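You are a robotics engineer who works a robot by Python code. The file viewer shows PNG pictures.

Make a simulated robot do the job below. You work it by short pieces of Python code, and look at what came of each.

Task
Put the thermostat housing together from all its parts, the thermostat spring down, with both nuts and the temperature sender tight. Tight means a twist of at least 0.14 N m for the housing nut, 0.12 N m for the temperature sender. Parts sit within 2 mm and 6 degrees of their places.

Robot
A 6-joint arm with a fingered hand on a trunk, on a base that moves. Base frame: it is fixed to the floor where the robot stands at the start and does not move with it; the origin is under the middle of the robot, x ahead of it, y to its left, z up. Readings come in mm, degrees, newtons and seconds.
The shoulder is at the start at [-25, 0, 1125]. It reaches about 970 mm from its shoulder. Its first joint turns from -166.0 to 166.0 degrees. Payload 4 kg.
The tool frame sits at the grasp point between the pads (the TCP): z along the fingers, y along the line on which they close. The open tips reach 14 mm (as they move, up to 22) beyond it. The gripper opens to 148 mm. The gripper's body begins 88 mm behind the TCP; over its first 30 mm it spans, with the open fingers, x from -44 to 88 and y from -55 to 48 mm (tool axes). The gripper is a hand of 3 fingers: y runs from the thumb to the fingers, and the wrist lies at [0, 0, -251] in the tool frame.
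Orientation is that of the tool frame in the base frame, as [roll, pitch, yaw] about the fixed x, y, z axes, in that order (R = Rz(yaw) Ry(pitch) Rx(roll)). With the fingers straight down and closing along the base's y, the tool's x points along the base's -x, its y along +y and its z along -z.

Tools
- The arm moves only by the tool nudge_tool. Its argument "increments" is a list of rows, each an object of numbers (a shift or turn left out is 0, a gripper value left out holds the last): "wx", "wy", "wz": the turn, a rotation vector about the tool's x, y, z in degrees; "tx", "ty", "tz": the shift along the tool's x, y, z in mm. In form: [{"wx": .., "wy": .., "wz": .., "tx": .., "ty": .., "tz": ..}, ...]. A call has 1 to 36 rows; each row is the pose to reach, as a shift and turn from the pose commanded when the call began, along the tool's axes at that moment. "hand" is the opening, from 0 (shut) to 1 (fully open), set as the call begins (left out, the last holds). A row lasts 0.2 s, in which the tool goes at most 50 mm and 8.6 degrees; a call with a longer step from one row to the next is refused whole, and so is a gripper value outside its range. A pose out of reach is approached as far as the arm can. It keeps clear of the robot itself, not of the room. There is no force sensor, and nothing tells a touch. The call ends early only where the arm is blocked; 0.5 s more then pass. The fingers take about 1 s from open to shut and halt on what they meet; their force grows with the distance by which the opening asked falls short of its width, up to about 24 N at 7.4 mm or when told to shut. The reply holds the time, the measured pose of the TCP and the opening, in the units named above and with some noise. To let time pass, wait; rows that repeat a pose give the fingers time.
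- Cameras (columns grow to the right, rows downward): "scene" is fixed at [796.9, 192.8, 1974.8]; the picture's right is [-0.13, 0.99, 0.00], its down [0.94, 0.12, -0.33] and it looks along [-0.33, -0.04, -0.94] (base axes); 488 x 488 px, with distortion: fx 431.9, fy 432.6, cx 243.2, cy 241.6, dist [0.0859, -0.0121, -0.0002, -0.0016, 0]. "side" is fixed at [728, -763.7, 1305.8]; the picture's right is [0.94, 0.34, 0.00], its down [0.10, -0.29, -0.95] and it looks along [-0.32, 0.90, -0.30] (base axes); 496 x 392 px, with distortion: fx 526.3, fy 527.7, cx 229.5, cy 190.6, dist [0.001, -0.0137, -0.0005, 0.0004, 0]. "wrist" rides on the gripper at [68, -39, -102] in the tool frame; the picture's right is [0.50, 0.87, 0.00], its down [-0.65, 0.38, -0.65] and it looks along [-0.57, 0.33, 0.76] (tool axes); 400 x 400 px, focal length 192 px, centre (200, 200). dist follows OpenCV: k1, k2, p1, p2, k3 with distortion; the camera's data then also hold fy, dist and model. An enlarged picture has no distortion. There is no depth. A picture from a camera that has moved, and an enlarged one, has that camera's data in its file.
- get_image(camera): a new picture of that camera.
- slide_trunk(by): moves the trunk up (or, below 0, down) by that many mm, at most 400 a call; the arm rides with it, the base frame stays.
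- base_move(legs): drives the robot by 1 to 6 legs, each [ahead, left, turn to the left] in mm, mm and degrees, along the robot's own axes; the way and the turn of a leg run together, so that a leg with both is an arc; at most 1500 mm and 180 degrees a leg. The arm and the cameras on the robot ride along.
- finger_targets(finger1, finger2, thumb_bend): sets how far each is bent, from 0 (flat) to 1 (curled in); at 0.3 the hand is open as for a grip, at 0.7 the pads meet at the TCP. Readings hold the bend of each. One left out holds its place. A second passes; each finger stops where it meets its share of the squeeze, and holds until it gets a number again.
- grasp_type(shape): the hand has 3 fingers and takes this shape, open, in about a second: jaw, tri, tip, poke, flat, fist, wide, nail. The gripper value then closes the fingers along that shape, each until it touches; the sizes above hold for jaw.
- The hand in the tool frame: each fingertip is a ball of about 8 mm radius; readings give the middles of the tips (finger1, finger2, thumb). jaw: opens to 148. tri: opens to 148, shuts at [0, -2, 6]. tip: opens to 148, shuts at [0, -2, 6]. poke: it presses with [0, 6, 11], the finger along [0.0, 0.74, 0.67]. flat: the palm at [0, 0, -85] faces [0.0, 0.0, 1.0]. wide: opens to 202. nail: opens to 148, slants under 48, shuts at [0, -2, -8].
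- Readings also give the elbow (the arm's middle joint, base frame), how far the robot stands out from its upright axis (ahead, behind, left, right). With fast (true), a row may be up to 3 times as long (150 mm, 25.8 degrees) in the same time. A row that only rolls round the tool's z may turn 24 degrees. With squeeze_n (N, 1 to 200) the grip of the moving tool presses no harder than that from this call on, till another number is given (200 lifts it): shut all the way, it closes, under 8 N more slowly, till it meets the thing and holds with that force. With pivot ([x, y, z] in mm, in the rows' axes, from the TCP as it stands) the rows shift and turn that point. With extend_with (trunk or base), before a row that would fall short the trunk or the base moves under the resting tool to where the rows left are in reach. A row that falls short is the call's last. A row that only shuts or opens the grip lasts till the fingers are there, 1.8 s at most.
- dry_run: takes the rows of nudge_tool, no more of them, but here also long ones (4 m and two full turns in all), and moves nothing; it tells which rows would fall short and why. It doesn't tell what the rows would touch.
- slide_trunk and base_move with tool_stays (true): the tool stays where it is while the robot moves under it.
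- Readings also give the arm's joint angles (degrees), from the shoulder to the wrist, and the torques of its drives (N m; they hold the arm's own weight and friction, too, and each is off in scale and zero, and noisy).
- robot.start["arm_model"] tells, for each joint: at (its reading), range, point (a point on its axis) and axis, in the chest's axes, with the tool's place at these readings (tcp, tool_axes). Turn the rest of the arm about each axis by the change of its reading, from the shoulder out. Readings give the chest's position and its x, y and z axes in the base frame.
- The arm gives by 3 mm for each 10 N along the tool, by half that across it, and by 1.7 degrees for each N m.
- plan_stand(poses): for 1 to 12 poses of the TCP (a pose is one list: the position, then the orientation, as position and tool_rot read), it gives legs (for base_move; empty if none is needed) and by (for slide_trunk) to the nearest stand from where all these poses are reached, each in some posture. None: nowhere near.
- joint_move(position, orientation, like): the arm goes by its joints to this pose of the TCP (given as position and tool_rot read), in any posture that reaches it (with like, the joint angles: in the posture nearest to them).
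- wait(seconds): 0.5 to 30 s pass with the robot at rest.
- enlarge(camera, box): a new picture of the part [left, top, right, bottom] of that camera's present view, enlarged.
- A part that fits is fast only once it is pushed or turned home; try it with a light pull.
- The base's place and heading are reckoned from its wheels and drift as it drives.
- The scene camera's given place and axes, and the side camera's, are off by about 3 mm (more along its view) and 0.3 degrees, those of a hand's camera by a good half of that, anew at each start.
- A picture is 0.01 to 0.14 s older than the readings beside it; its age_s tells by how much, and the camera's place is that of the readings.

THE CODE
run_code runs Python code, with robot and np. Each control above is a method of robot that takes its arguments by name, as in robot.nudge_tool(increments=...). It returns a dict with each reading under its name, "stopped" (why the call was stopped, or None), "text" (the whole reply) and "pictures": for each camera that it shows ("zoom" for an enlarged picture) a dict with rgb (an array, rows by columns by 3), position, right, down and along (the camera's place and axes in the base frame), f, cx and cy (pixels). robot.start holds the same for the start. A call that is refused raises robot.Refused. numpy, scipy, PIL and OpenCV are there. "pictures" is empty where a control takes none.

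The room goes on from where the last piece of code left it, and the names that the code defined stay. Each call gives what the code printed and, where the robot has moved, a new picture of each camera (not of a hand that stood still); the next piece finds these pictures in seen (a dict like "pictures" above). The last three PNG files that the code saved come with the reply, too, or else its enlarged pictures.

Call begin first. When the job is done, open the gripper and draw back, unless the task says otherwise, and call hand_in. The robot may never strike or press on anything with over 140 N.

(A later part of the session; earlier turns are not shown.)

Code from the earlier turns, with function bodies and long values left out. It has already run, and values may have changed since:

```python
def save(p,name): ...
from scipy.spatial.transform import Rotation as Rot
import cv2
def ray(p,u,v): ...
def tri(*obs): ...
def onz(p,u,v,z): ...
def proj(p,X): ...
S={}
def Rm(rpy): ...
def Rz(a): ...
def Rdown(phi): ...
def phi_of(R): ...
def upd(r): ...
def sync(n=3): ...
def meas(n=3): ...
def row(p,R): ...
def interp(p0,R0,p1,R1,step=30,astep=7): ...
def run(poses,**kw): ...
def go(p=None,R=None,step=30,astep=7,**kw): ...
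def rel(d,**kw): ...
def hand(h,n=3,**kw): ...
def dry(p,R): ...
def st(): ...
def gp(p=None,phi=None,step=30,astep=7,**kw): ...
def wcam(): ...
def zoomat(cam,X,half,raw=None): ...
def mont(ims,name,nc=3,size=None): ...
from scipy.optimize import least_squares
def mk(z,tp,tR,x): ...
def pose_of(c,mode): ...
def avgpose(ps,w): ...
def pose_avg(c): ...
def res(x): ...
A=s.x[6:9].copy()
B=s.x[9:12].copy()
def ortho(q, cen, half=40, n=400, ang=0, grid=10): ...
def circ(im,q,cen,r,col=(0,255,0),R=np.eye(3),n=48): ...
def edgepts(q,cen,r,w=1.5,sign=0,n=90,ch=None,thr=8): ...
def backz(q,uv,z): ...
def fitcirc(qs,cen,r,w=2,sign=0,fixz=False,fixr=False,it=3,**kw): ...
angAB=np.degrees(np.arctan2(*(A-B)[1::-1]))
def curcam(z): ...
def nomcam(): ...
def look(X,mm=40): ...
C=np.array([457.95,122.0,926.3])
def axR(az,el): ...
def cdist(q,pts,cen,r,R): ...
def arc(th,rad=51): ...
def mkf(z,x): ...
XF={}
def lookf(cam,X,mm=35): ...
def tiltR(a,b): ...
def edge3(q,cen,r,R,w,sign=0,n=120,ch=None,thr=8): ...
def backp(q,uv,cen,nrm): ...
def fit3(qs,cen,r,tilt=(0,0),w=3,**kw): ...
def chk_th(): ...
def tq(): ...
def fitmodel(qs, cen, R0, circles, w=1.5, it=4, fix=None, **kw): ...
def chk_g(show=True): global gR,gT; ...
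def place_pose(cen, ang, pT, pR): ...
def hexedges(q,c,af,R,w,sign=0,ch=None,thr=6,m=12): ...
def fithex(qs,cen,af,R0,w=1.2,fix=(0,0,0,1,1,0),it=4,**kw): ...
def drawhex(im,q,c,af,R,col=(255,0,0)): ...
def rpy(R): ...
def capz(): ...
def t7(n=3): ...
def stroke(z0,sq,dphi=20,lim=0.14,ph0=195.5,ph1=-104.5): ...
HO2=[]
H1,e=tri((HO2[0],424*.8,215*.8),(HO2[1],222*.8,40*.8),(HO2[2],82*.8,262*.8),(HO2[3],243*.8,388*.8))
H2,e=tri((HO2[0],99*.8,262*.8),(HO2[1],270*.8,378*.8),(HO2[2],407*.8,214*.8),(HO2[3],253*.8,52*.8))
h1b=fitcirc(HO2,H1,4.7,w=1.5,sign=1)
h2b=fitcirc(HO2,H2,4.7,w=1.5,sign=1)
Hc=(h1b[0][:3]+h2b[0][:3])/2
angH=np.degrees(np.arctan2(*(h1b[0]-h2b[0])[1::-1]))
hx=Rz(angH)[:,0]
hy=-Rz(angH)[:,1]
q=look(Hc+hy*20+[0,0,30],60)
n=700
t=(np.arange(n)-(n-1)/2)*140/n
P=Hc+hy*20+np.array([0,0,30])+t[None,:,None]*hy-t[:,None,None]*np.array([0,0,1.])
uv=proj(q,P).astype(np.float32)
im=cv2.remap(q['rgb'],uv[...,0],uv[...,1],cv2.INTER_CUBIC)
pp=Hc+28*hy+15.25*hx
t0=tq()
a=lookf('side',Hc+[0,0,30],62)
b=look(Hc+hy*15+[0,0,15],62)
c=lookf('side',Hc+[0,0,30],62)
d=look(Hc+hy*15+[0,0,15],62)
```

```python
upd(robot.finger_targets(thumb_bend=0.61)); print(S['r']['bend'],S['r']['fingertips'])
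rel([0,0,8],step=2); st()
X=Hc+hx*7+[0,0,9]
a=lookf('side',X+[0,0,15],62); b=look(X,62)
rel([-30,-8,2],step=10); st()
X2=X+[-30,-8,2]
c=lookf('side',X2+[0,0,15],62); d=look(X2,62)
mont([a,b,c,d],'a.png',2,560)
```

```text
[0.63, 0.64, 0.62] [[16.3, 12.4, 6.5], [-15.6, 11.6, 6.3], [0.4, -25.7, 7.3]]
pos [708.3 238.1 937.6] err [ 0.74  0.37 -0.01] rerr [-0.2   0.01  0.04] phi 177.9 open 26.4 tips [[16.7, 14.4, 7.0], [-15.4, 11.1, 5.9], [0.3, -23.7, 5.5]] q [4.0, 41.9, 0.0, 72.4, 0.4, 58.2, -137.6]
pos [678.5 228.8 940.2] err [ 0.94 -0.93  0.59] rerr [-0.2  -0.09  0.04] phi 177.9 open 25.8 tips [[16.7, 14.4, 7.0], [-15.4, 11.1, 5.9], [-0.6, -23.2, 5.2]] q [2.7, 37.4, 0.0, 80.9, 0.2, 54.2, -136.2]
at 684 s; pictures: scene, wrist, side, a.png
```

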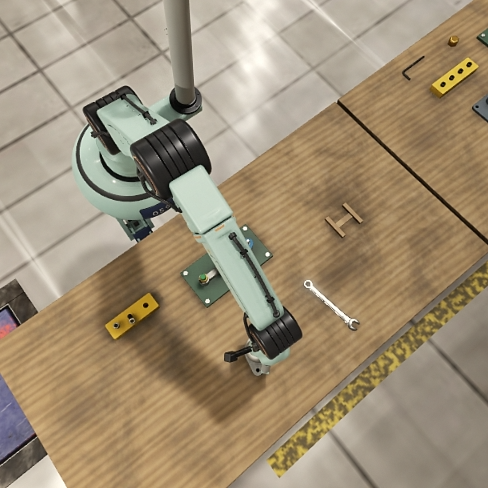

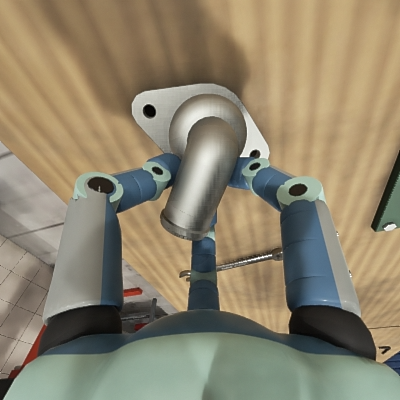

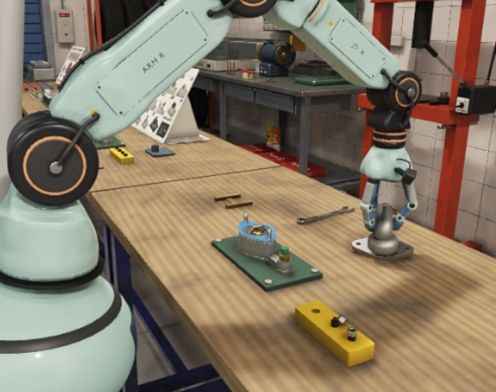

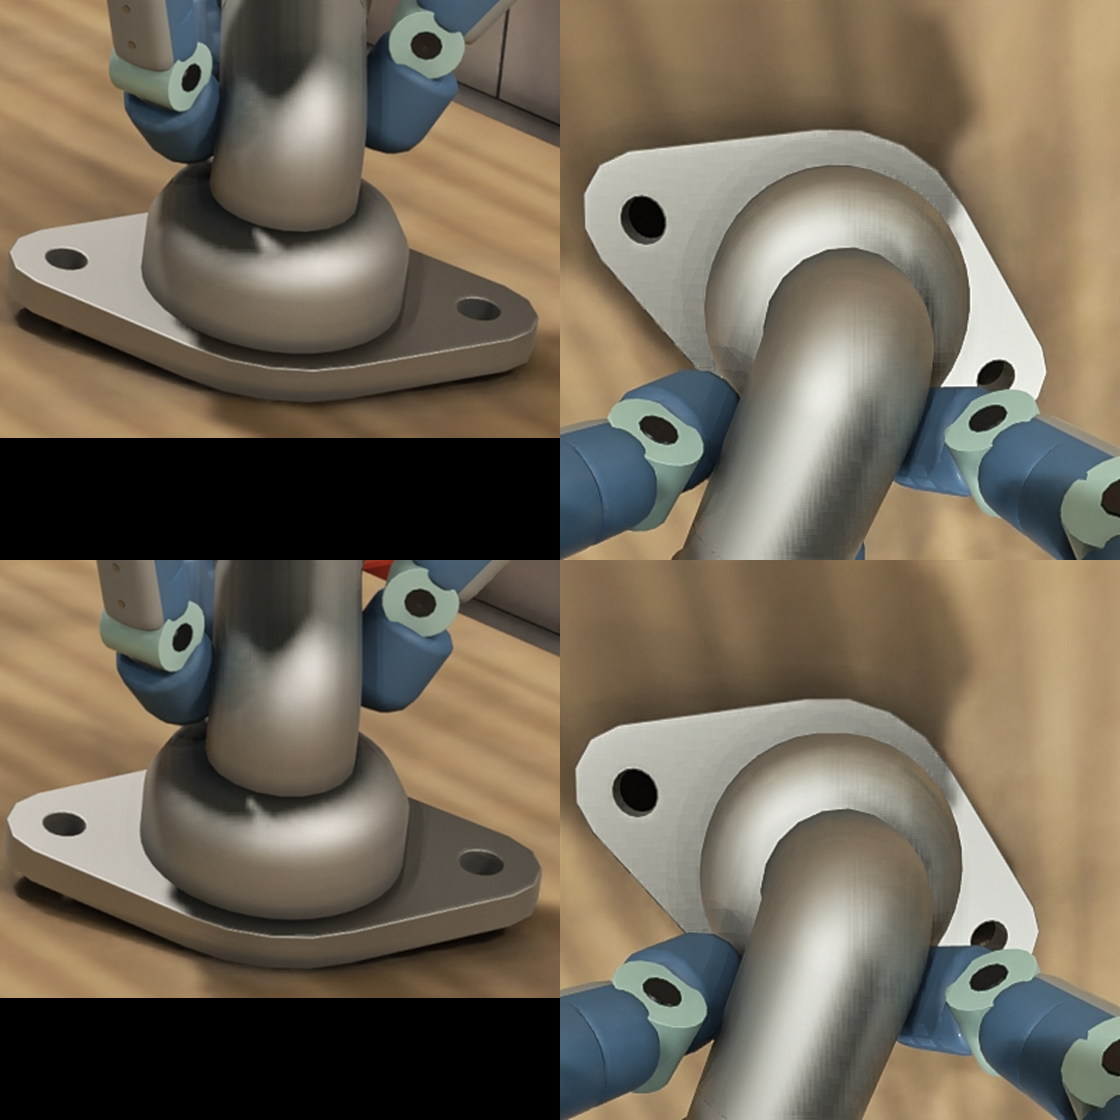

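```python
def flange_model():
    P=[];N=[];W=[]
    for sx in (1,-1):
        for a in np.linspace(0,2*np.pi,24,endpoint=False):
            n=np.array([np.cos(a),np.sin(a),0]); P.append(np.array([45*sx,0,0])+4.7*n); N.append(n); W.append(1)
        for sy in (1,-1):
            al=np.arccos(22/45); n=np.array([sx*np.cos(al),sy*np.sin(al),0]); p0=34.85*n; p1=np.array([45*sx,0,0])+12.85*n
            for t in np.linspace(0.08,0.92,14): P.append(p0+(p1-p0)*t); N.append(n); W.append(-1)
    for sy in (1,-1):
        for a in np.radians(np.linspace(65,115,10)): n=np.array([np.cos(a),sy*np.sin(a),0]); P.append(34.85*n); N.append(n); W.append(-1)
    return np.array(P),np.array(N),np.array(W)
FM=flange_model()
def fitedges(qs,c0_,R0,M,ws=(2.5,1.8,1.2,0.8,0.8),thr=10,prior=0.02,ch=None):
    P,N,W=M; x=np.zeros(6)
    def pose(y): return np.array(c0_)+y[:3], Rot.from_rotvec(np.radians(y[3:])).as_matrix()@R0
    G=[cv2.GaussianBlur(q['rgb'].astype(np.float32).mean(2) if ch is None else q['rgb'].astype(np.float32)@np.array(ch,np.float32),(0,0),0.6) for q in qs]
    for w in ws:
        c,R=pose(x); O=[]
        for q,g in zip(qs,G):
            Pw=c+P@R.T; Nw=N@R.T; Tw=np.cross(R[:,2],Nw); u0=proj(q,Pw); tt=proj(q,Pw+0.1*Tw)-u0; nn=np.stack([tt[:,1],-tt[:,0]],1); nn/=np.linalg.norm(nn,axis=1)[:,None]
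            nn*=np.sign(((proj(q,Pw+0.1*Nw)-u0)*nn).sum(1))[:,None]
            sc=q['f']/np.linalg.norm(c-q['position']); s_=np.linspace(-w,w,41)*sc
            uv=(u0[:,None]+s_[None,:,None]*nn[:,None]).astype(np.float32); uv1=(uv+nn[:,None]*0.8).astype(np.float32); uv0=(uv-nn[:,None]*0.8).astype(np.float32)
            D=(cv2.remap(g,uv1[...,0],uv1[...,1],cv2.INTER_CUBIC)-cv2.remap(g,uv0[...,0],uv0[...,1],cv2.INTER_CUBIC))*W[:,None]
            j=D.argmax(1); H_,W_=g.shape
            ok=(D.max(1)>thr)&(j>0)&(j<40)&(u0[:,0]>8)&(u0[:,0]<W_-8)&(u0[:,1]>8)&(u0[:,1]<H_-8)
            O.append((q,ok,uv[np.arange(len(j)),j][ok],nn[ok],sc))
        def f(y):
            c,R=pose(y); return np.r_[np.concatenate([((proj(q,c+P[ok]@R.T)-u)*n).sum(1)/sc for q,ok,u,n,sc in O]),y*prior]
        s=least_squares(f,x,loss='cauchy',f_scale=0.2); x=s.x
    c,R=pose(x); return c,R,float(np.median(np.abs(s.fun[:-6]))),[int(o[1].sum()) for o in O]
def drawm(q,c,R,M,col=(255,0,0)):
    im=q['rgb'].copy()
    for u,v in proj(q,c+M[0]@R.T): cv2.circle(im,(int(round(u*16)),int(round(v*16))),10,col,-1,cv2.LINE_AA,4)
    return im
ims=[]
for qs_,qw,pts in ((a,b,[(65,259),(478,308),(83,220),(435,378)]),(c,d,[(63,264),(481,302),(75,232),(428,378)])):
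    ks=496/560; kw=400/560
    a1,e1=tri((qs_,pts[0][0]*ks,pts[0][1]*ks),(qw,pts[3][0]*kw,pts[3][1]*kw)); a2,e2=tri((qs_,pts[1][0]*ks,pts[1][1]*ks),(qw,pts[2][0]*kw,pts[2][1]*kw))
    ex=(a1-a2)/np.linalg.norm(a1-a2); best=None
    for rl in (-20,-14,-8,0,8,14,20):
        ey=np.cross([0,0,1],ex); ey/=np.linalg.norm(ey); R0=np.stack([ex,ey,np.cross(ex,ey)],1)@Rot.from_euler('x',rl,degrees=True).as_matrix()
        r_=fitedges([qs_,qw],(a1+a2)/2,R0,FM)
        if best is None or r_[2]/sum(r_[3])<best[2]/sum(best[3]): best=r_
    print(a1,a2,e1,e2,best[0],rpy(best[1]),best[2:]); ims+=[drawm(qs_,*best[:2],FM),drawm(qw,*best[:2],FM)]
hT=d['aR'].T@(best[0]-d['ap']); hR=d['aR'].T@best[1]
mont(ims,'a.png',2,560)
```

```text
[668.93 213.17 892.35] [758.88 219.27 889.99] [0.18, 0.18] [0.41, 0.41] [713.84 216.34 890.8 ] [  -9.26   -1.98 -175.93] (0.08061548023879819, [94, 94])
[639.8  205.56 893.42] [729.69 213.14 893.47] [0.19, 0.19] [0.19, 0.19] [684.74 209.54 893.25] [ -12.91   -0.33 -175.07] (0.07417047455378684, [96, 91])
at 684 s; pictures: a.png
```

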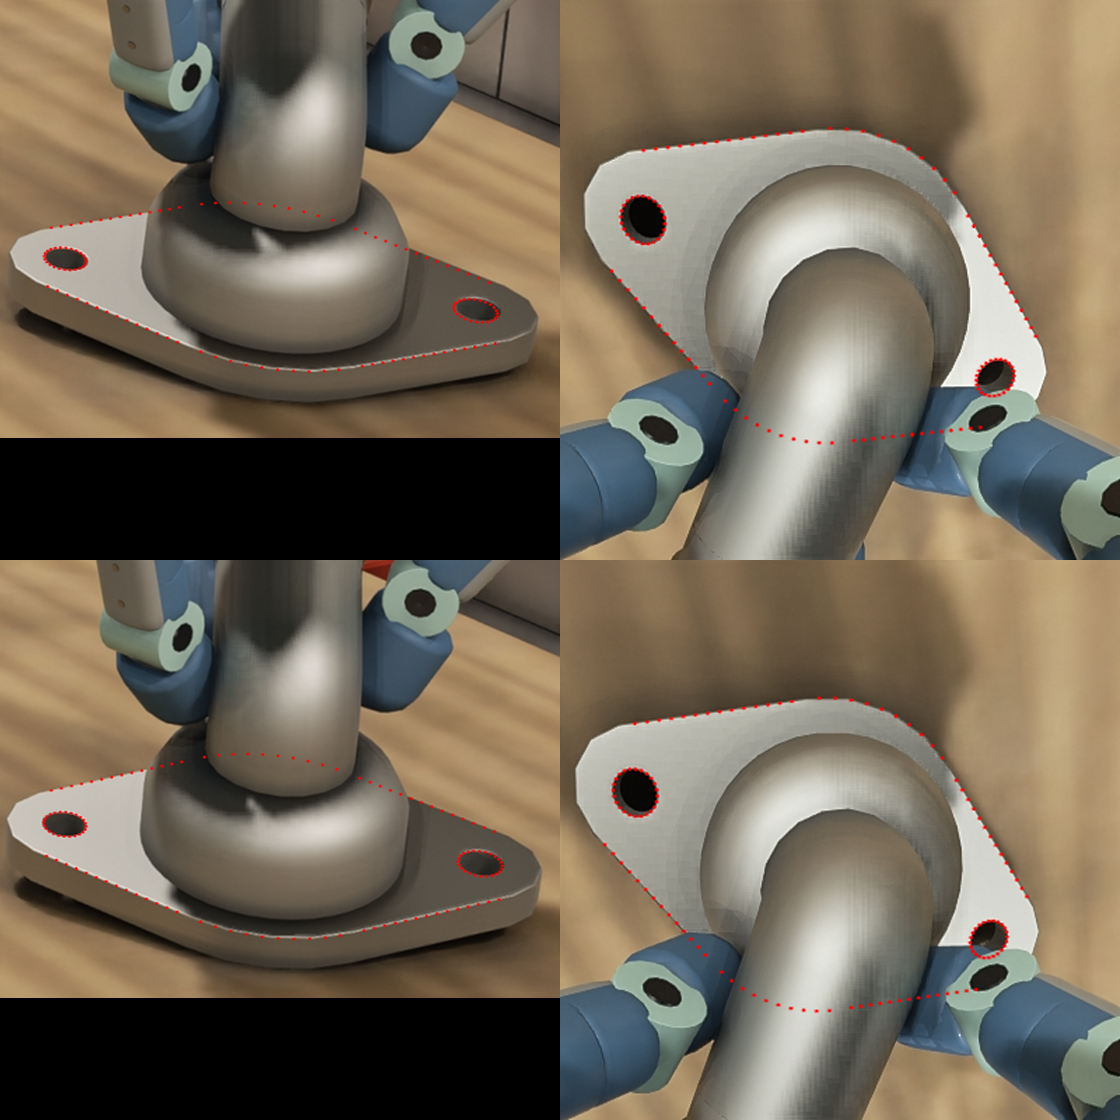

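```python
rel([0,0,-9.5],step=1.5); st()
for bb in (0.59,0.56,0.5,0.46): upd(robot.finger_targets(thumb_bend=bb))
rel(hx*9,step=2); rel([0,0,55],step=6); hand(1.0,n=5)
gp([686,207,1005],step=15)
HO3=[]
for ph in [150,60,-30]:
    gp(phi=ph); HO3.append(look([686,207,890],66))
best=None
for dx in (-6,-2,2,6):
  for dy in (-6,-2,2,6):
    for an in (176,180,184):
        r_=fitedges(HO3,[686+dx,207+dy,886],Rz(an),FM,ws=(3,2,1.2),prior=0.05)
        if best is None or r_[2]/sum(r_[3])**2<best[2]/sum(best[3])**2: best=r_
best=fitedges(HO3,best[0],best[1],FM); print(best[0],rpy(best[1]),best[2:])
mont([drawm(q,*best[:2],FM) for q in HO3],'a.png',3,450)
```

```text
pos [678.1 230.4 931.4] err [0.54 0.67 1.29] rerr [-0.3   0.01  0.04] phi 177.9 open 22.9 tips [[16.2, 12.9, 6.0], [-16.5, 10.3, 6.3], [0.1, -22.1, 6.0]] q [2.6, 38.3, 0.0, 80.7, 0.1, 53.6, -136.1]
[689.65 201.07 886.26] [   0.89    0.19 -179.4 ] (0.17969942728898827, [108, 106, 105])
at 703 s; pictures: scene, wrist, side, a.png
```

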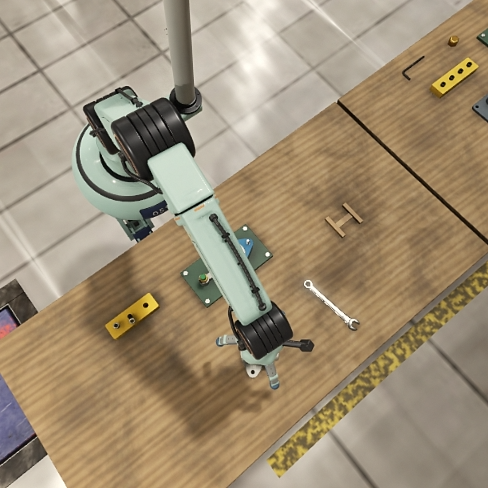

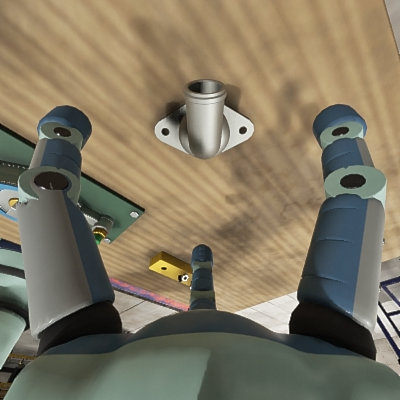

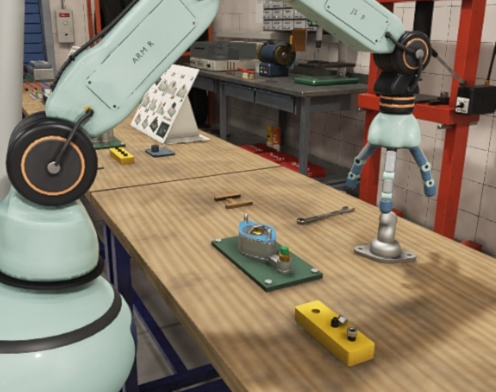

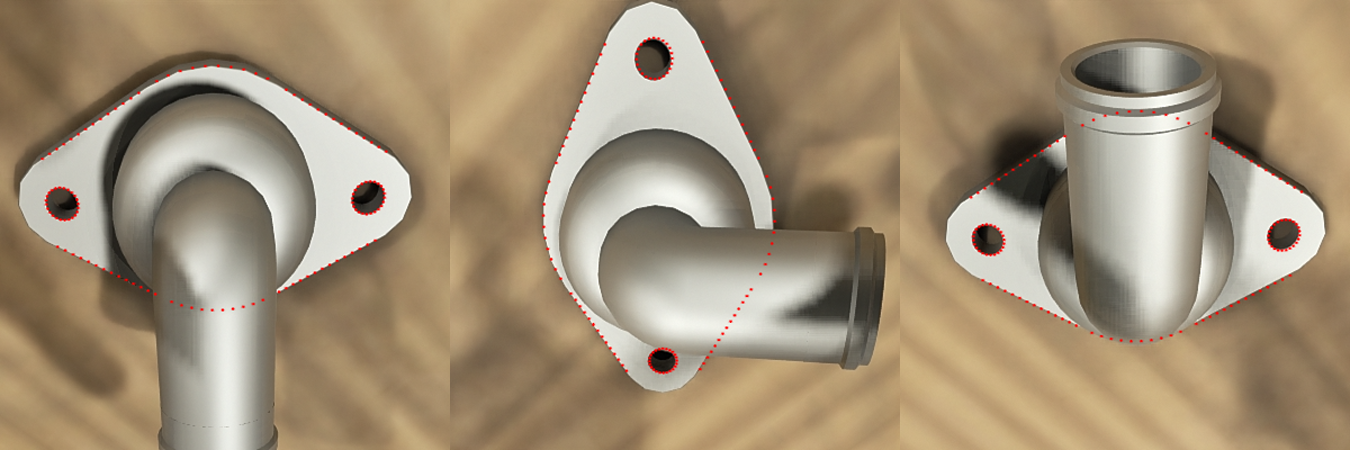

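```python
Hc=best[0].copy(); Hc[2]=886.0; angH=180.6; hx=Rz(angH)[:,0]; hy=-Rz(angH)[:,1]
pp=Hc+hy*1.0+[-0.4,0,0]
gp([pp[0],pp[1],1000],angH-90); upd(robot.grasp_type(shape='nail')); hand(0.33,n=8); st()
gp([pp[0],pp[1],918],step=6); t0=tq(); st()
for z in [916,914,912.5,911,910]:
    gp([pp[0],pp[1],z]); print(z,S['pm'],tq()-t0)
    if tq()[1]-t0[1]>1.0: rel([0,0,1.2]); break
a=lookf('side',Hc+[0,0,20],62); b=look(Hc,62)
hand(0.0,n=5,squeeze_n=14); st(); print(tq()-t0)
c=lookf('side',Hc+[0,0,20],62); d=look(Hc,62)
mont([a,b,c,d],'a.png',2,560)
```

```text
pos [ 691.   202.8 1001.8] err [1.76 0.73 1.8 ] rerr [-0.1 -0.  -0.2] phi 90.4 open 48.8 tips [[27.0, 15.3, -8.1], [-27.5, 15.6, -7.9], [0.2, -32.8, -6.8]] q [5.6, 31.8, 0.0, 80.3, 0.7, 60.4, -51.9]
pos [691.9 201.9 918.6] err [ 2.66 -0.17  0.6 ] rerr [-0.1 -0.  -0.2] phi 90.4 open 48.8 tips [[27.0, 15.3, -8.1], [-27.5, 15.6, -7.9], [0.2, -32.8, -6.8]] q [5.5, 38.1, 0.0, 83.7, 0.7, 50.8, -52.0]
916 [691.8 201.6 916.6] [ 0.03  0.59 -0.08 -0.41  0.05  0.16 -0.01]
914 [691.  200.9 915.8] [-0.26  0.27 -0.1  -0.12  0.05  0.07 -0.01]
912.5 [691.4 200.7 914.9] [-0.14  0.35  0.04 -0.08  0.04  0.07  0.02]
911 [690.3 202.6 911.2] [-0.07  0.17 -0.05 -0.04  0.02  0.03  0.  ]
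910 [690.  202.4 911.7] [-0.16  0.46 -0.02 -0.03  0.    0.06 -0.01]
pos [690.  202.6 911.9] err [0.76 0.53 1.9 ] rerr [-0.1 -0.  -0.2] phi 90.4 open 30.2 tips [[18.7, 10.9, -9.7], [-20.1, 9.8, -9.4], [0.3, -22.6, -9.1]] q [5.4, 38.8, 0.0, 83.6, 0.7, 50.0, -51.8]
[ 0.17  0.94  0.01 -0.29 -0.11  0.22  0.01]
at 719 s; pictures: scene, wrist, side, a.png
```

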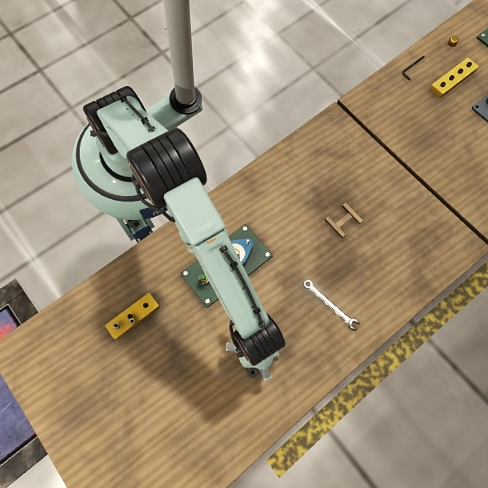

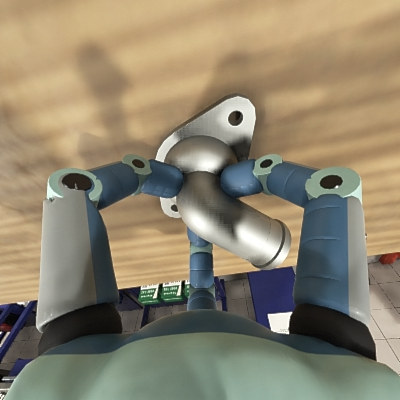

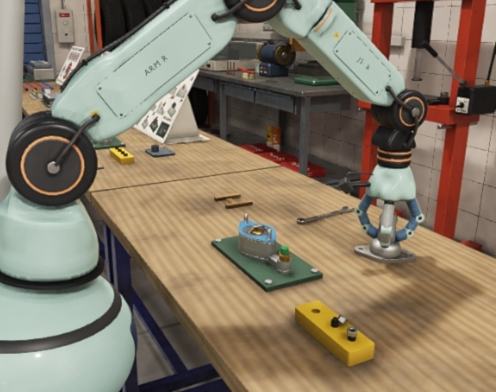

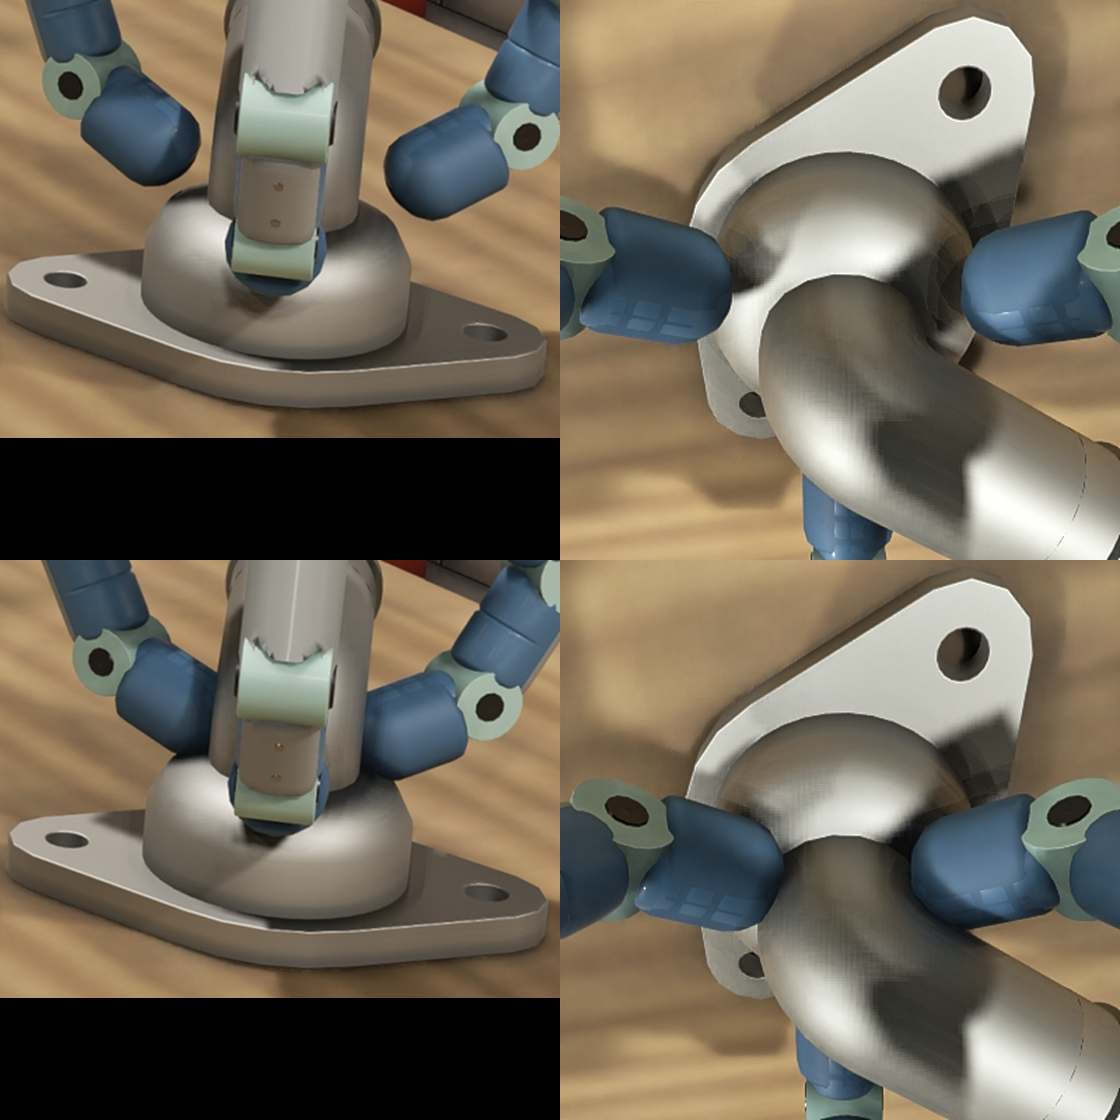

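```python
hT=d['aR'].T@(Hc-d['ap']); hR=d['aR'].T@Rz(angH)
def chk_h(side=True):
    global hT,hR
    X=S['p']+S['R']@hT; qw=look(X,64); qs_=[qw]+([lookf('side',X+[0,0,12],62)] if side else [])
    c,R,e,n=fitedges(qs_,qw['ap']+qw['aR']@hT,qw['aR']@hR,FM)
    hT=qw['aR'].T@(c-qw['ap']); hR=qw['aR'].T@R
    print('in hand',hT,rpy(Rdown(90)@hR),'world',c,rpy(R),round(e,2),n,'open',S['r']['opening'])
    return [drawm(q,c,R,FM) for q in qs_],c,R
chk_h()
rel([0,0,8],step=2); i1,_,_=chk_h()
gp(S['p']+[-25,0,2],80,step=8,astep=3); chk_h()
gp(S['p']+[-25,0,2],70,step=8,astep=3); i2,_,_=chk_h()
mont(i1+i2,'a.png',2,560)
```

```text
in hand [-0.25 -1.02 25.18] [  -0.26   -0.4  -179.8 ] world [690.36 201.48 885.75] [  -0.18   -0.41 -179.34] 0.11 [70, 90] open 30.2
in hand [-0.25 -0.83 25.72] [  -0.43   -0.21 -179.6 ] world [690.48 200.74 892.81] [  -0.34   -0.21 -179.17] 0.08 [69, 85] open 29.9
in hand [-0.3  -1.   24.89] [  -0.18   -0.25 -179.44] world [664.94 200.88 896.44] [ -0.03  -0.1  170.63] 0.11 [69, 84] open 29.9
in hand [-0.09 -1.09 24.4 ] [  -0.17   -0.46 -179.33] world [639.79 201.28 897.8 ] [ -0.2   -0.48 160.64] 0.11 [72, 86] open 29.4
at 722 s; pictures: scene, wrist, side, a.png
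```

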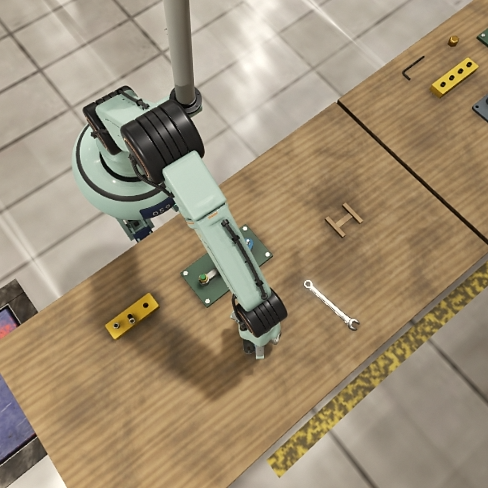

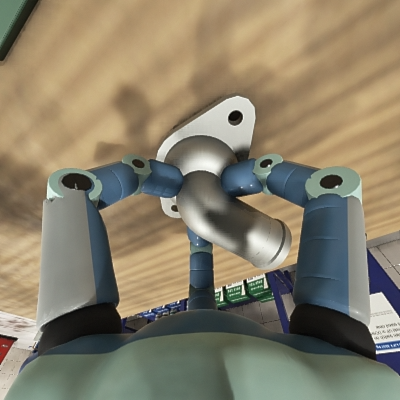

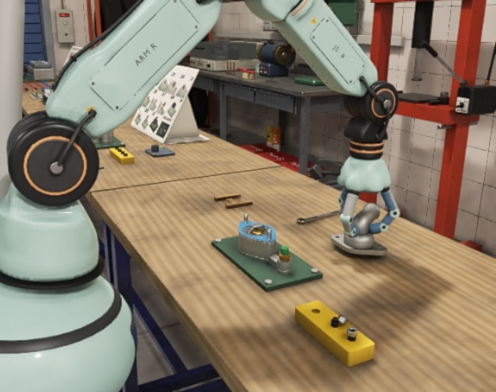

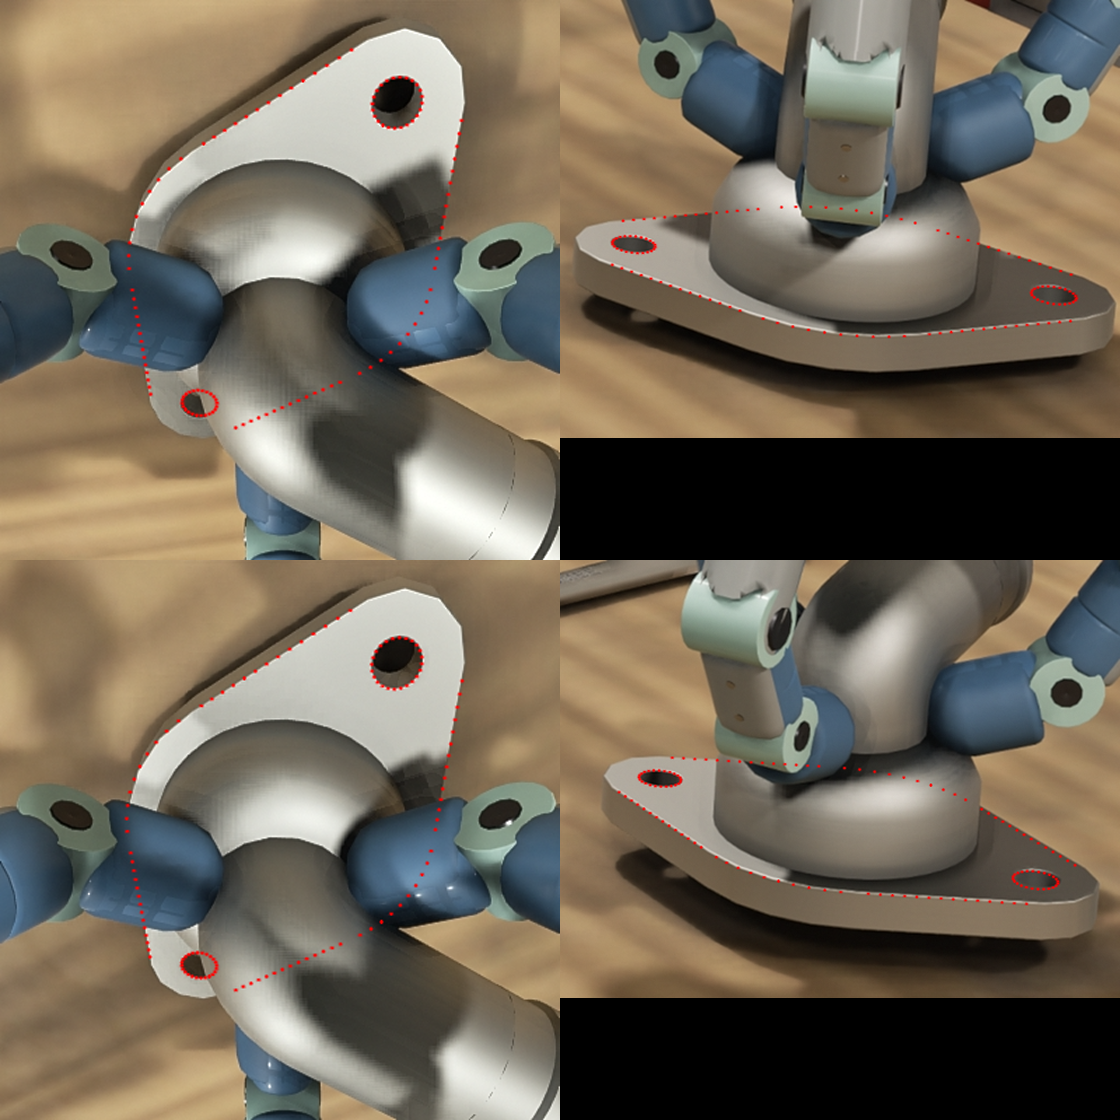

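```python
gp([570,200,925],45.6,step=10,astep=4); gp([560,200,995],step=10)
CS=(A+B)/2
p,ph=place_pose([CS[0],CS[1],970],angAB,hT,hR); print(p,ph)
gp(p,ph,step=12); rel([0,0,-10],step=3); st()
ims,c,R=chk_h(); print('holes',c+45*R[:,0]-8*R[:,2],c-45*R[:,0]-8*R[:,2],A,B)
sd=lookf('side',[C[0],C[1],948],45); im=sd['rgb'].copy(); circ(im,sd,A,3,n=12); circ(im,sd,B,3,n=12)
w=look(A+[0,0,6],16); iw=w['rgb'].copy(); circ(iw,w,A,3,n=12)
mont(ims+[iw,im],'a.png',2,600)
```

```text
[458.83 122.84 994.4 ] 44.92877937841815
pos [459.5 123.1 985.4] err [0.67 0.26 1.  ] rerr [-0.21  0.07 -0.33] phi 44.6 open 29.5 tips [[20.3, 9.2, -9.2], [-19.9, 10.6, -9.0], [0.3, -22.6, -9.1]] q [-8.1, 5.2, 0.0, 128.4, -1.7, 39.0, 9.1]
in hand [ 0.16 -0.53 24.46] [   0.05    0.48 -178.77] world [458.67 122.23 960.2 ] [  0.16   0.52 135.96] 0.12 [65, 49] open 29.5
holes [426.36 153.45 951.79] [491.05  90.88 952.6 ] [426.04 153.43 948.89] [490.2   90.59 948.2 ]
at 730 s; pictures: scene, wrist, side, a.png
```

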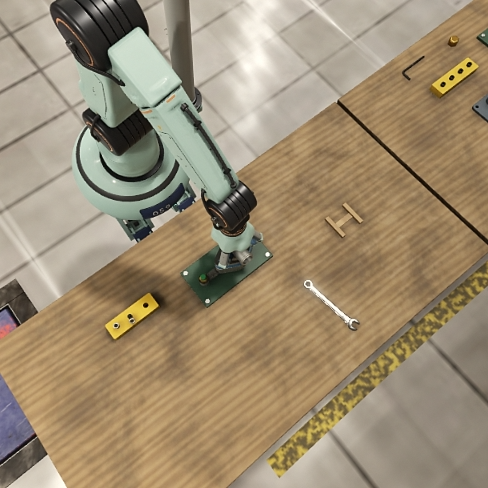

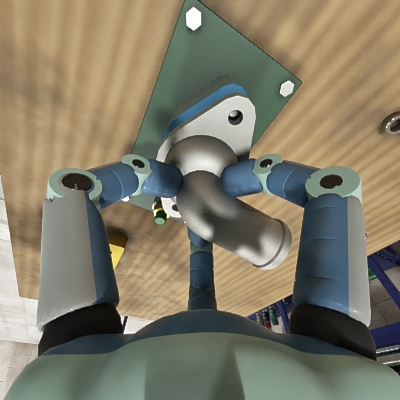

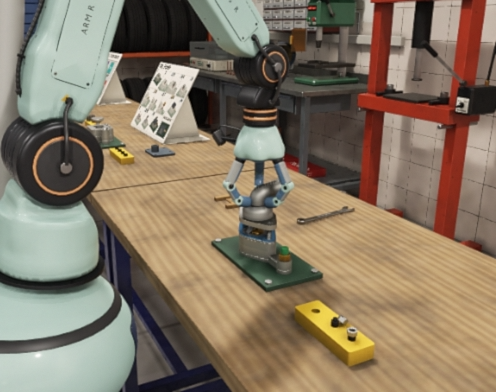

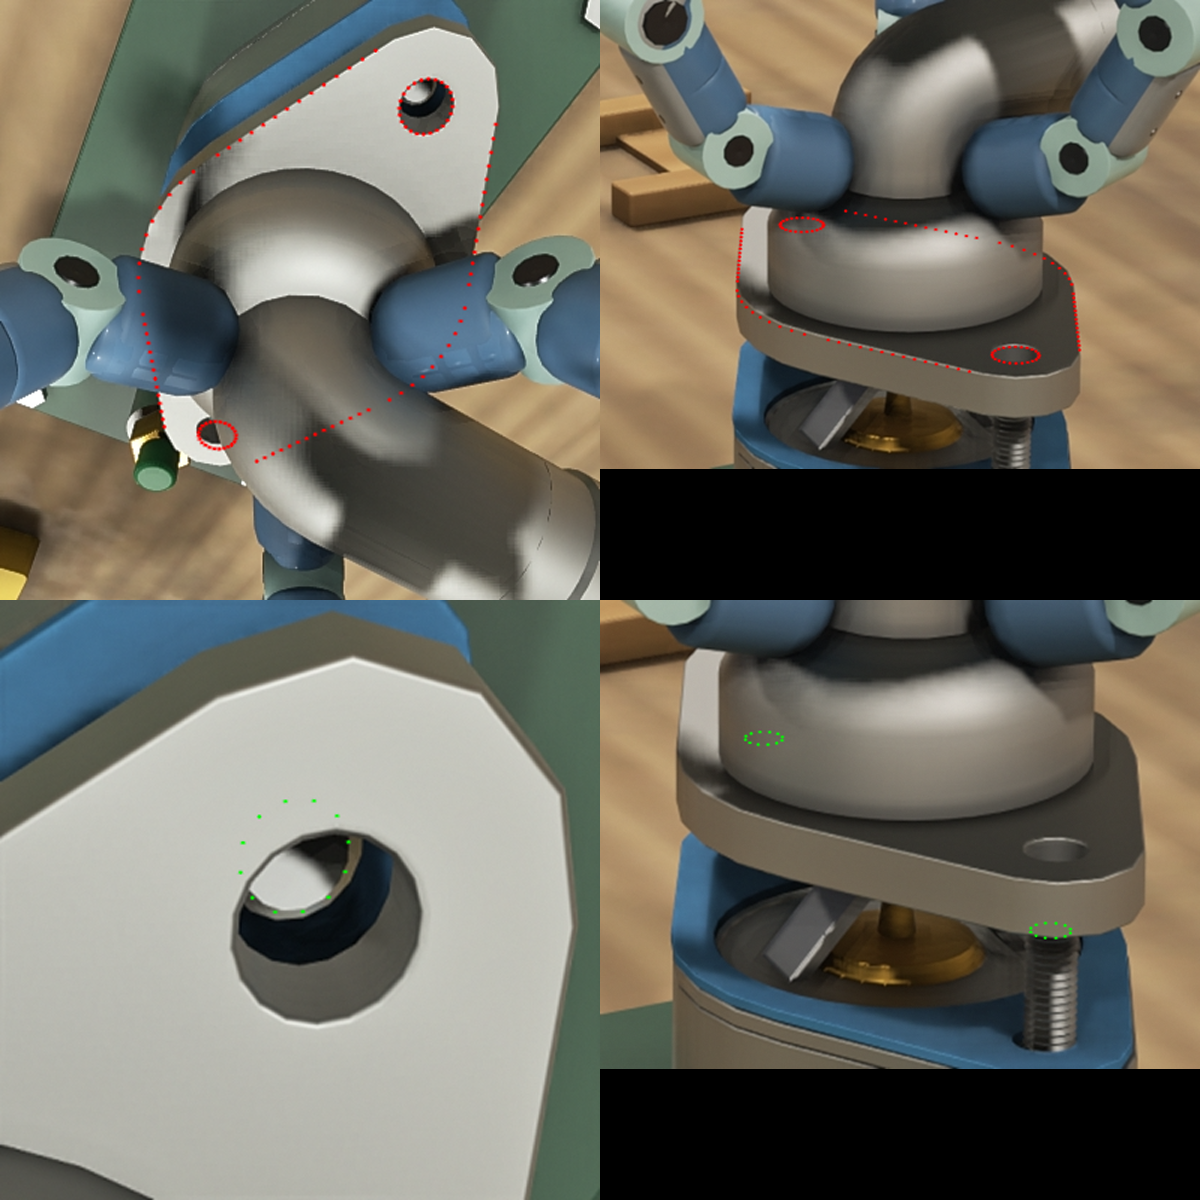

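```python
rel([-0.35,-0.15,-1.5]); t0=tq(); t0=(t0+upd(robot.wait(seconds=0.5))['joint torques'])/2
while S['p'][2]>959:
    rel([0,0,-1.5]); dt=tq()-t0; print(round(S['p'][2],1),S['pm'],dt)
    if dt[1]>1.6 or dt[3]>1.9: break
ims,c,R=chk_h()
mont(ims+[lookf('side',[C[0],C[1],938],45)],'a.png',3,500)
```

```text
981.4 [459.6 123.  983.6] [-0.08  0.41 -0.22  0.12 -0.04 -0.04  0.03]
979.9 [459.1 123.7 981.1] [ 0.04  0.36 -0.05  0.16 -0.06 -0.04  0.02]
978.4 [458.4 122.8 980.3] [ 0.   -0.07 -0.02  0.2  -0.02 -0.01  0.  ]
976.9 [459.  124.9 978.1] [ 0.01  0.35 -0.13 -0.05  0.01 -0.07  0.02]
975.4 [459.5 122.9 976.2] [ 0.01 -0.2  -0.06  0.37 -0.01 -0.02  0.01]
973.9 [459.1 123.8 976. ] [ 0.06  0.15 -0.19  0.27 -0.04 -0.04  0.03]
972.4 [460.  123.7 974.1] [ 0.07 -0.29  0.    0.2  -0.04 -0.01  0.02]
970.9 [459.1 123.7 972. ] [ 0.12 -0.25 -0.07  0.22 -0.01 -0.02  0.03]
969.4 [459.2 123.2 969.9] [ 0.06 -0.34 -0.06  0.51  0.01 -0.01 -0.01]
967.9 [460.1 123.2 967.8] [ 0.34 -0.73 -0.04 -0.09  0.03 -0.04 -0.01]
966.4 [458.8 124.9 967.6] [-0.06 -0.26  0.02  0.29 -0.01 -0.1   0.02]
964.9 [458.4 123.5 965.3] [-0.19 -0.45 -0.15  0.38 -0.05 -0.03  0.05]
963.4 [457.5 123.  964.6] [ 0.05 -0.14 -0.03  0.36 -0.01 -0.06  0.  ]
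961.9 [459.2 122.6 962.8] [-0.46  0.19 -0.19 -0.01 -0.07 -0.45  0.01]
960.4 [458.2 122.3 963.6] [ 0.14  2.33  0.02  0.85  0.03 -0.57 -0.02]
in hand [ 0.03  0.82 24.5 ] [   1.95    0.58 -178.32] world [458.77 122.52 938.01] [  1.97   0.54 136.4 ] 0.1 [64, 45] open 24.9
at 740 s; pictures: scene, wrist, side, a.png
```

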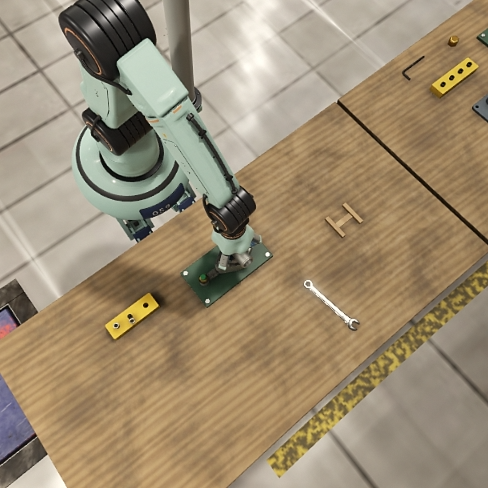

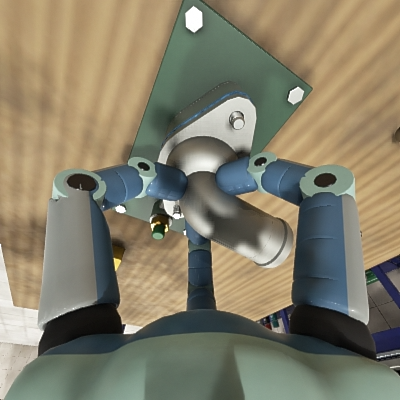

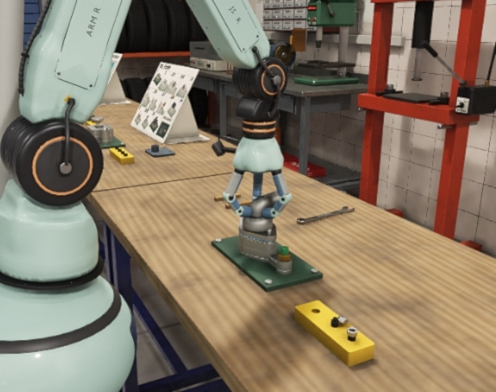

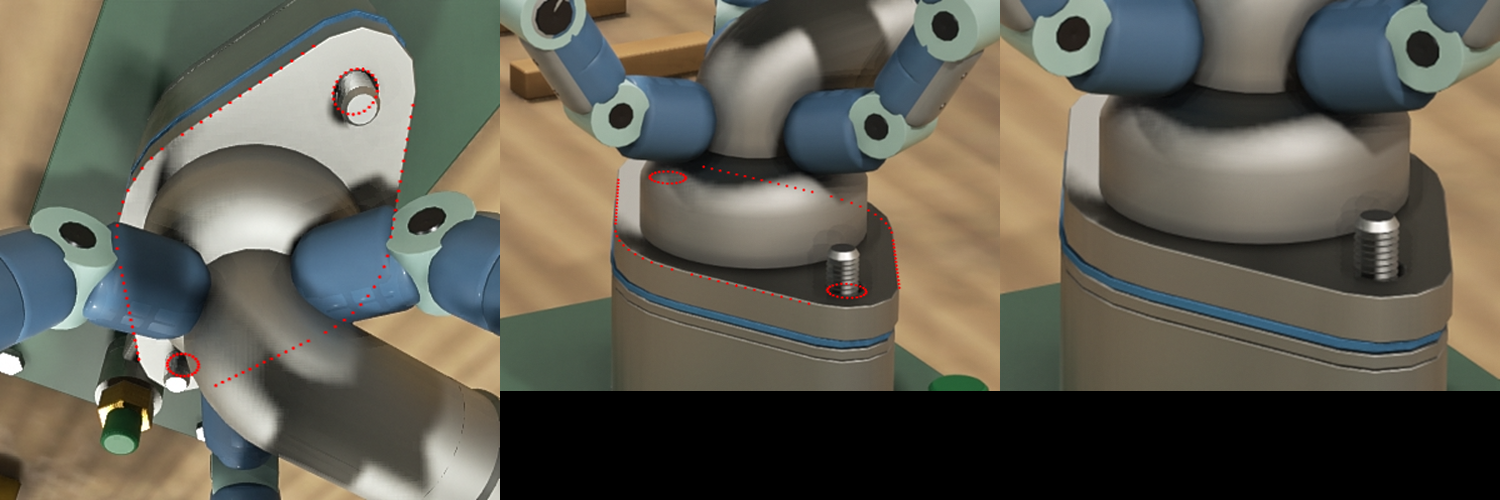

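```python
rel([0,0,1.2]); hand(0.33,n=6); st()
rel([0,0,60],step=5); upd(robot.grasp_type(shape='jaw')); gp([C[0],C[1],1040])
HP=[]
for ph in [-75,15,105,195]:
    gp(phi=ph); HP.append(look([C[0],C[1],938],64))
r_=fitedges(HP,[C[0],C[1],937],Rz(angAB),FM); print(r_[0],rpy(r_[1]),r_[2:])
HF=r_[0].copy()
mont([drawm(q,*r_[:2],FM) for q in HP]+[lookf('side',[C[0],C[1],938],45)],'a.png',3,480)
```

```text
pos [458.9 123.4 963. ] err [0.42 0.71 1.4 ] rerr [-0.14  0.   -0.33] phi 44.6 open 48.5 tips [[27.7, 17.0, -7.9], [-29.0, 15.8, -8.3], [-0.1, -33.1, -6.4]] q [-8.2, 8.1, 0.0, 129.5, -1.9, 35.0, 9.3]
[458.37 122.09 939.51] [ -2.53  -0.72 135.31] (0.19637109598759636, [91, 92, 70, 28])
at 760 s; pictures: scene, wrist, side, a.png
```

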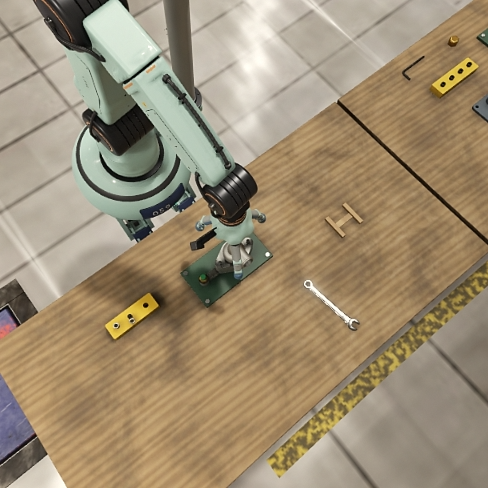

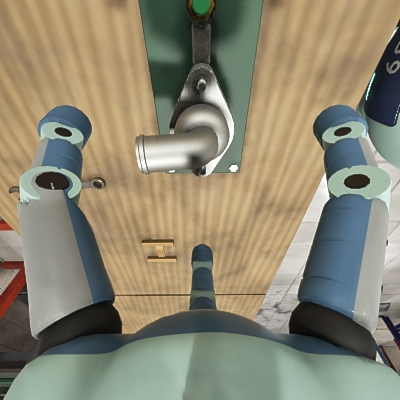

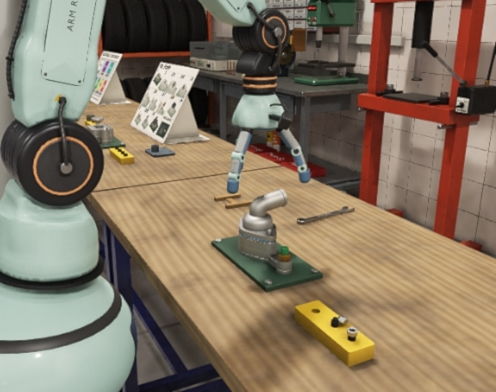

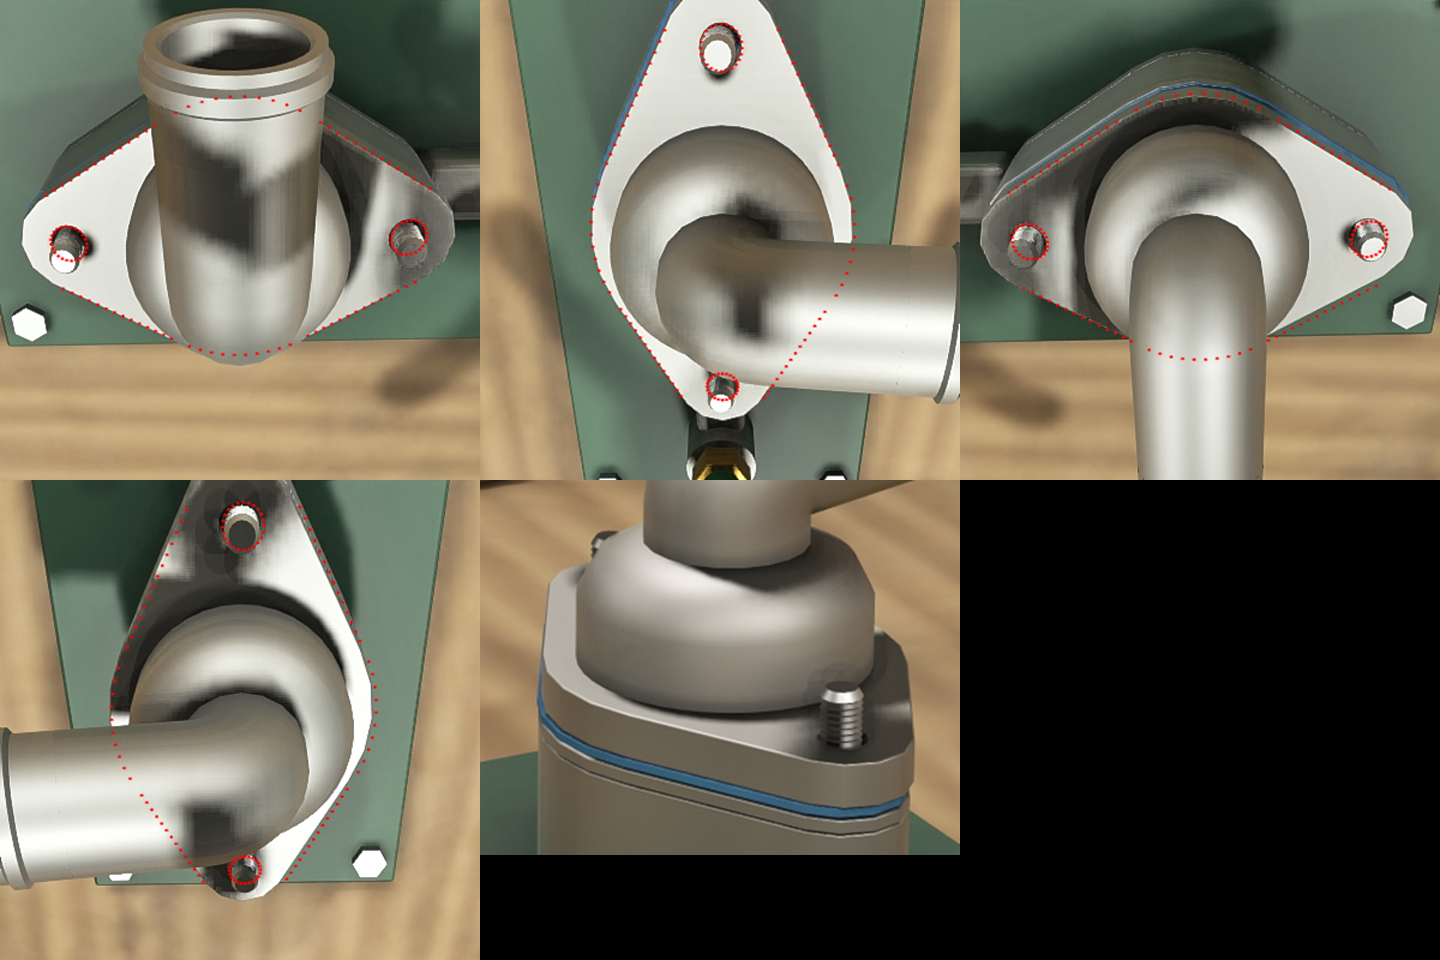

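```python
PF=np.array([630,-270,1090.])
gp([560,-60,1090],130); 
cam=mkf(robot.start['pictures']['side'],XF['side']); v=PF-cam['position']; vaz=np.degrees(np.arctan2(v[1],v[0])); print(vaz)
gp(PF,vaz+90); 
def prof(w=9,label=''):
    q=lookf('side',S['p']+[0,0,35],75); R=S['R']; n=520; t=(np.arange(n)-(n-1)/2)*130/n
    sx=np.sign((q['position']-S['p'])@R[:,0])
    P=S['p']+R@np.array([sx*w,-35,-40])+(-t[None,:,None])*R[:,1]+t[:,None,None]*R[:,2]
    uv=proj(q,P).astype(np.float32); im=cv2.remap(q['rgb'],uv[...,0],uv[...,1],cv2.INTER_CUBIC)
    for g in range(0,n,40):
        for h_ in range(20,n,40): cv2.drawMarker(im,(g,h_),(255,0,0),cv2.MARKER_CROSS,3,1)
    cv2.drawMarker(im,(120,420),(0,255,255),cv2.MARKER_CROSS,15,1); cv2.putText(im,label,(330,500),0,0.7,(255,255,255),2)
    print(label,S['r']['fingertips'],S['r']['bend']); return im
ims=[]
hand(0.09,n=8); ims.append(prof(9,'jaw .09'))
upd(robot.finger_targets(thumb_bend=0.85)); meas(2); ims.append(prof(9,'thumb .85'))
upd(robot.finger_targets(thumb_bend=1.0)); meas(2); ims.append(prof(9,'thumb 1'))
upd(robot.grasp_type(shape='nail')); hand(0.09,n=8); ims.append(prof(9,'nail .09'))
upd(robot.grasp_type(shape='poke')); meas(2); ims.append(prof(9,'poke'))
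upd(robot.grasp_type(shape='jaw')); meas(2); upd(robot.finger_targets(thumb_bend=0.1)); meas(2); ims.append(prof(9,'thumb .1'))
mont(ims,'a.png',3)
```

```text
100.17091263796743
jaw .09 [[12.7, 6.9, 5.6], [-12.7, 6.9, 6.1], [0.2, -15.6, 6.1]] [0.67, 0.67, 0.66]
thumb .85 [[12.7, 6.9, 5.6], [-12.7, 6.9, 6.1], [0.3, 16.2, -16.0]] [0.67, 0.67, 0.86]
thumb 1 [[12.7, 6.9, 5.6], [-12.7, 6.9, 6.1], [0.1, 28.2, -39.5]] [0.67, 0.67, 1.0]
nail .09 [[11.7, 6.8, -8.1], [-12.6, 7.3, -7.9], [0.0, -15.3, -7.9]] [0.72, 0.72, 0.6]
poke [[16.8, 8.5, -32.0], [-17.1, 10.6, -31.6], [0.0, 0.1, 6.1]] [0.78, 0.77, 0.9]
thumb .1 [[69.2, 40.5, 5.8], [-71.0, 40.7, 7.2], [0.2, -103.8, -7.8]] [0.3, 0.3, 0.1]
at 784 s; pictures: scene, wrist, side, a.png
```

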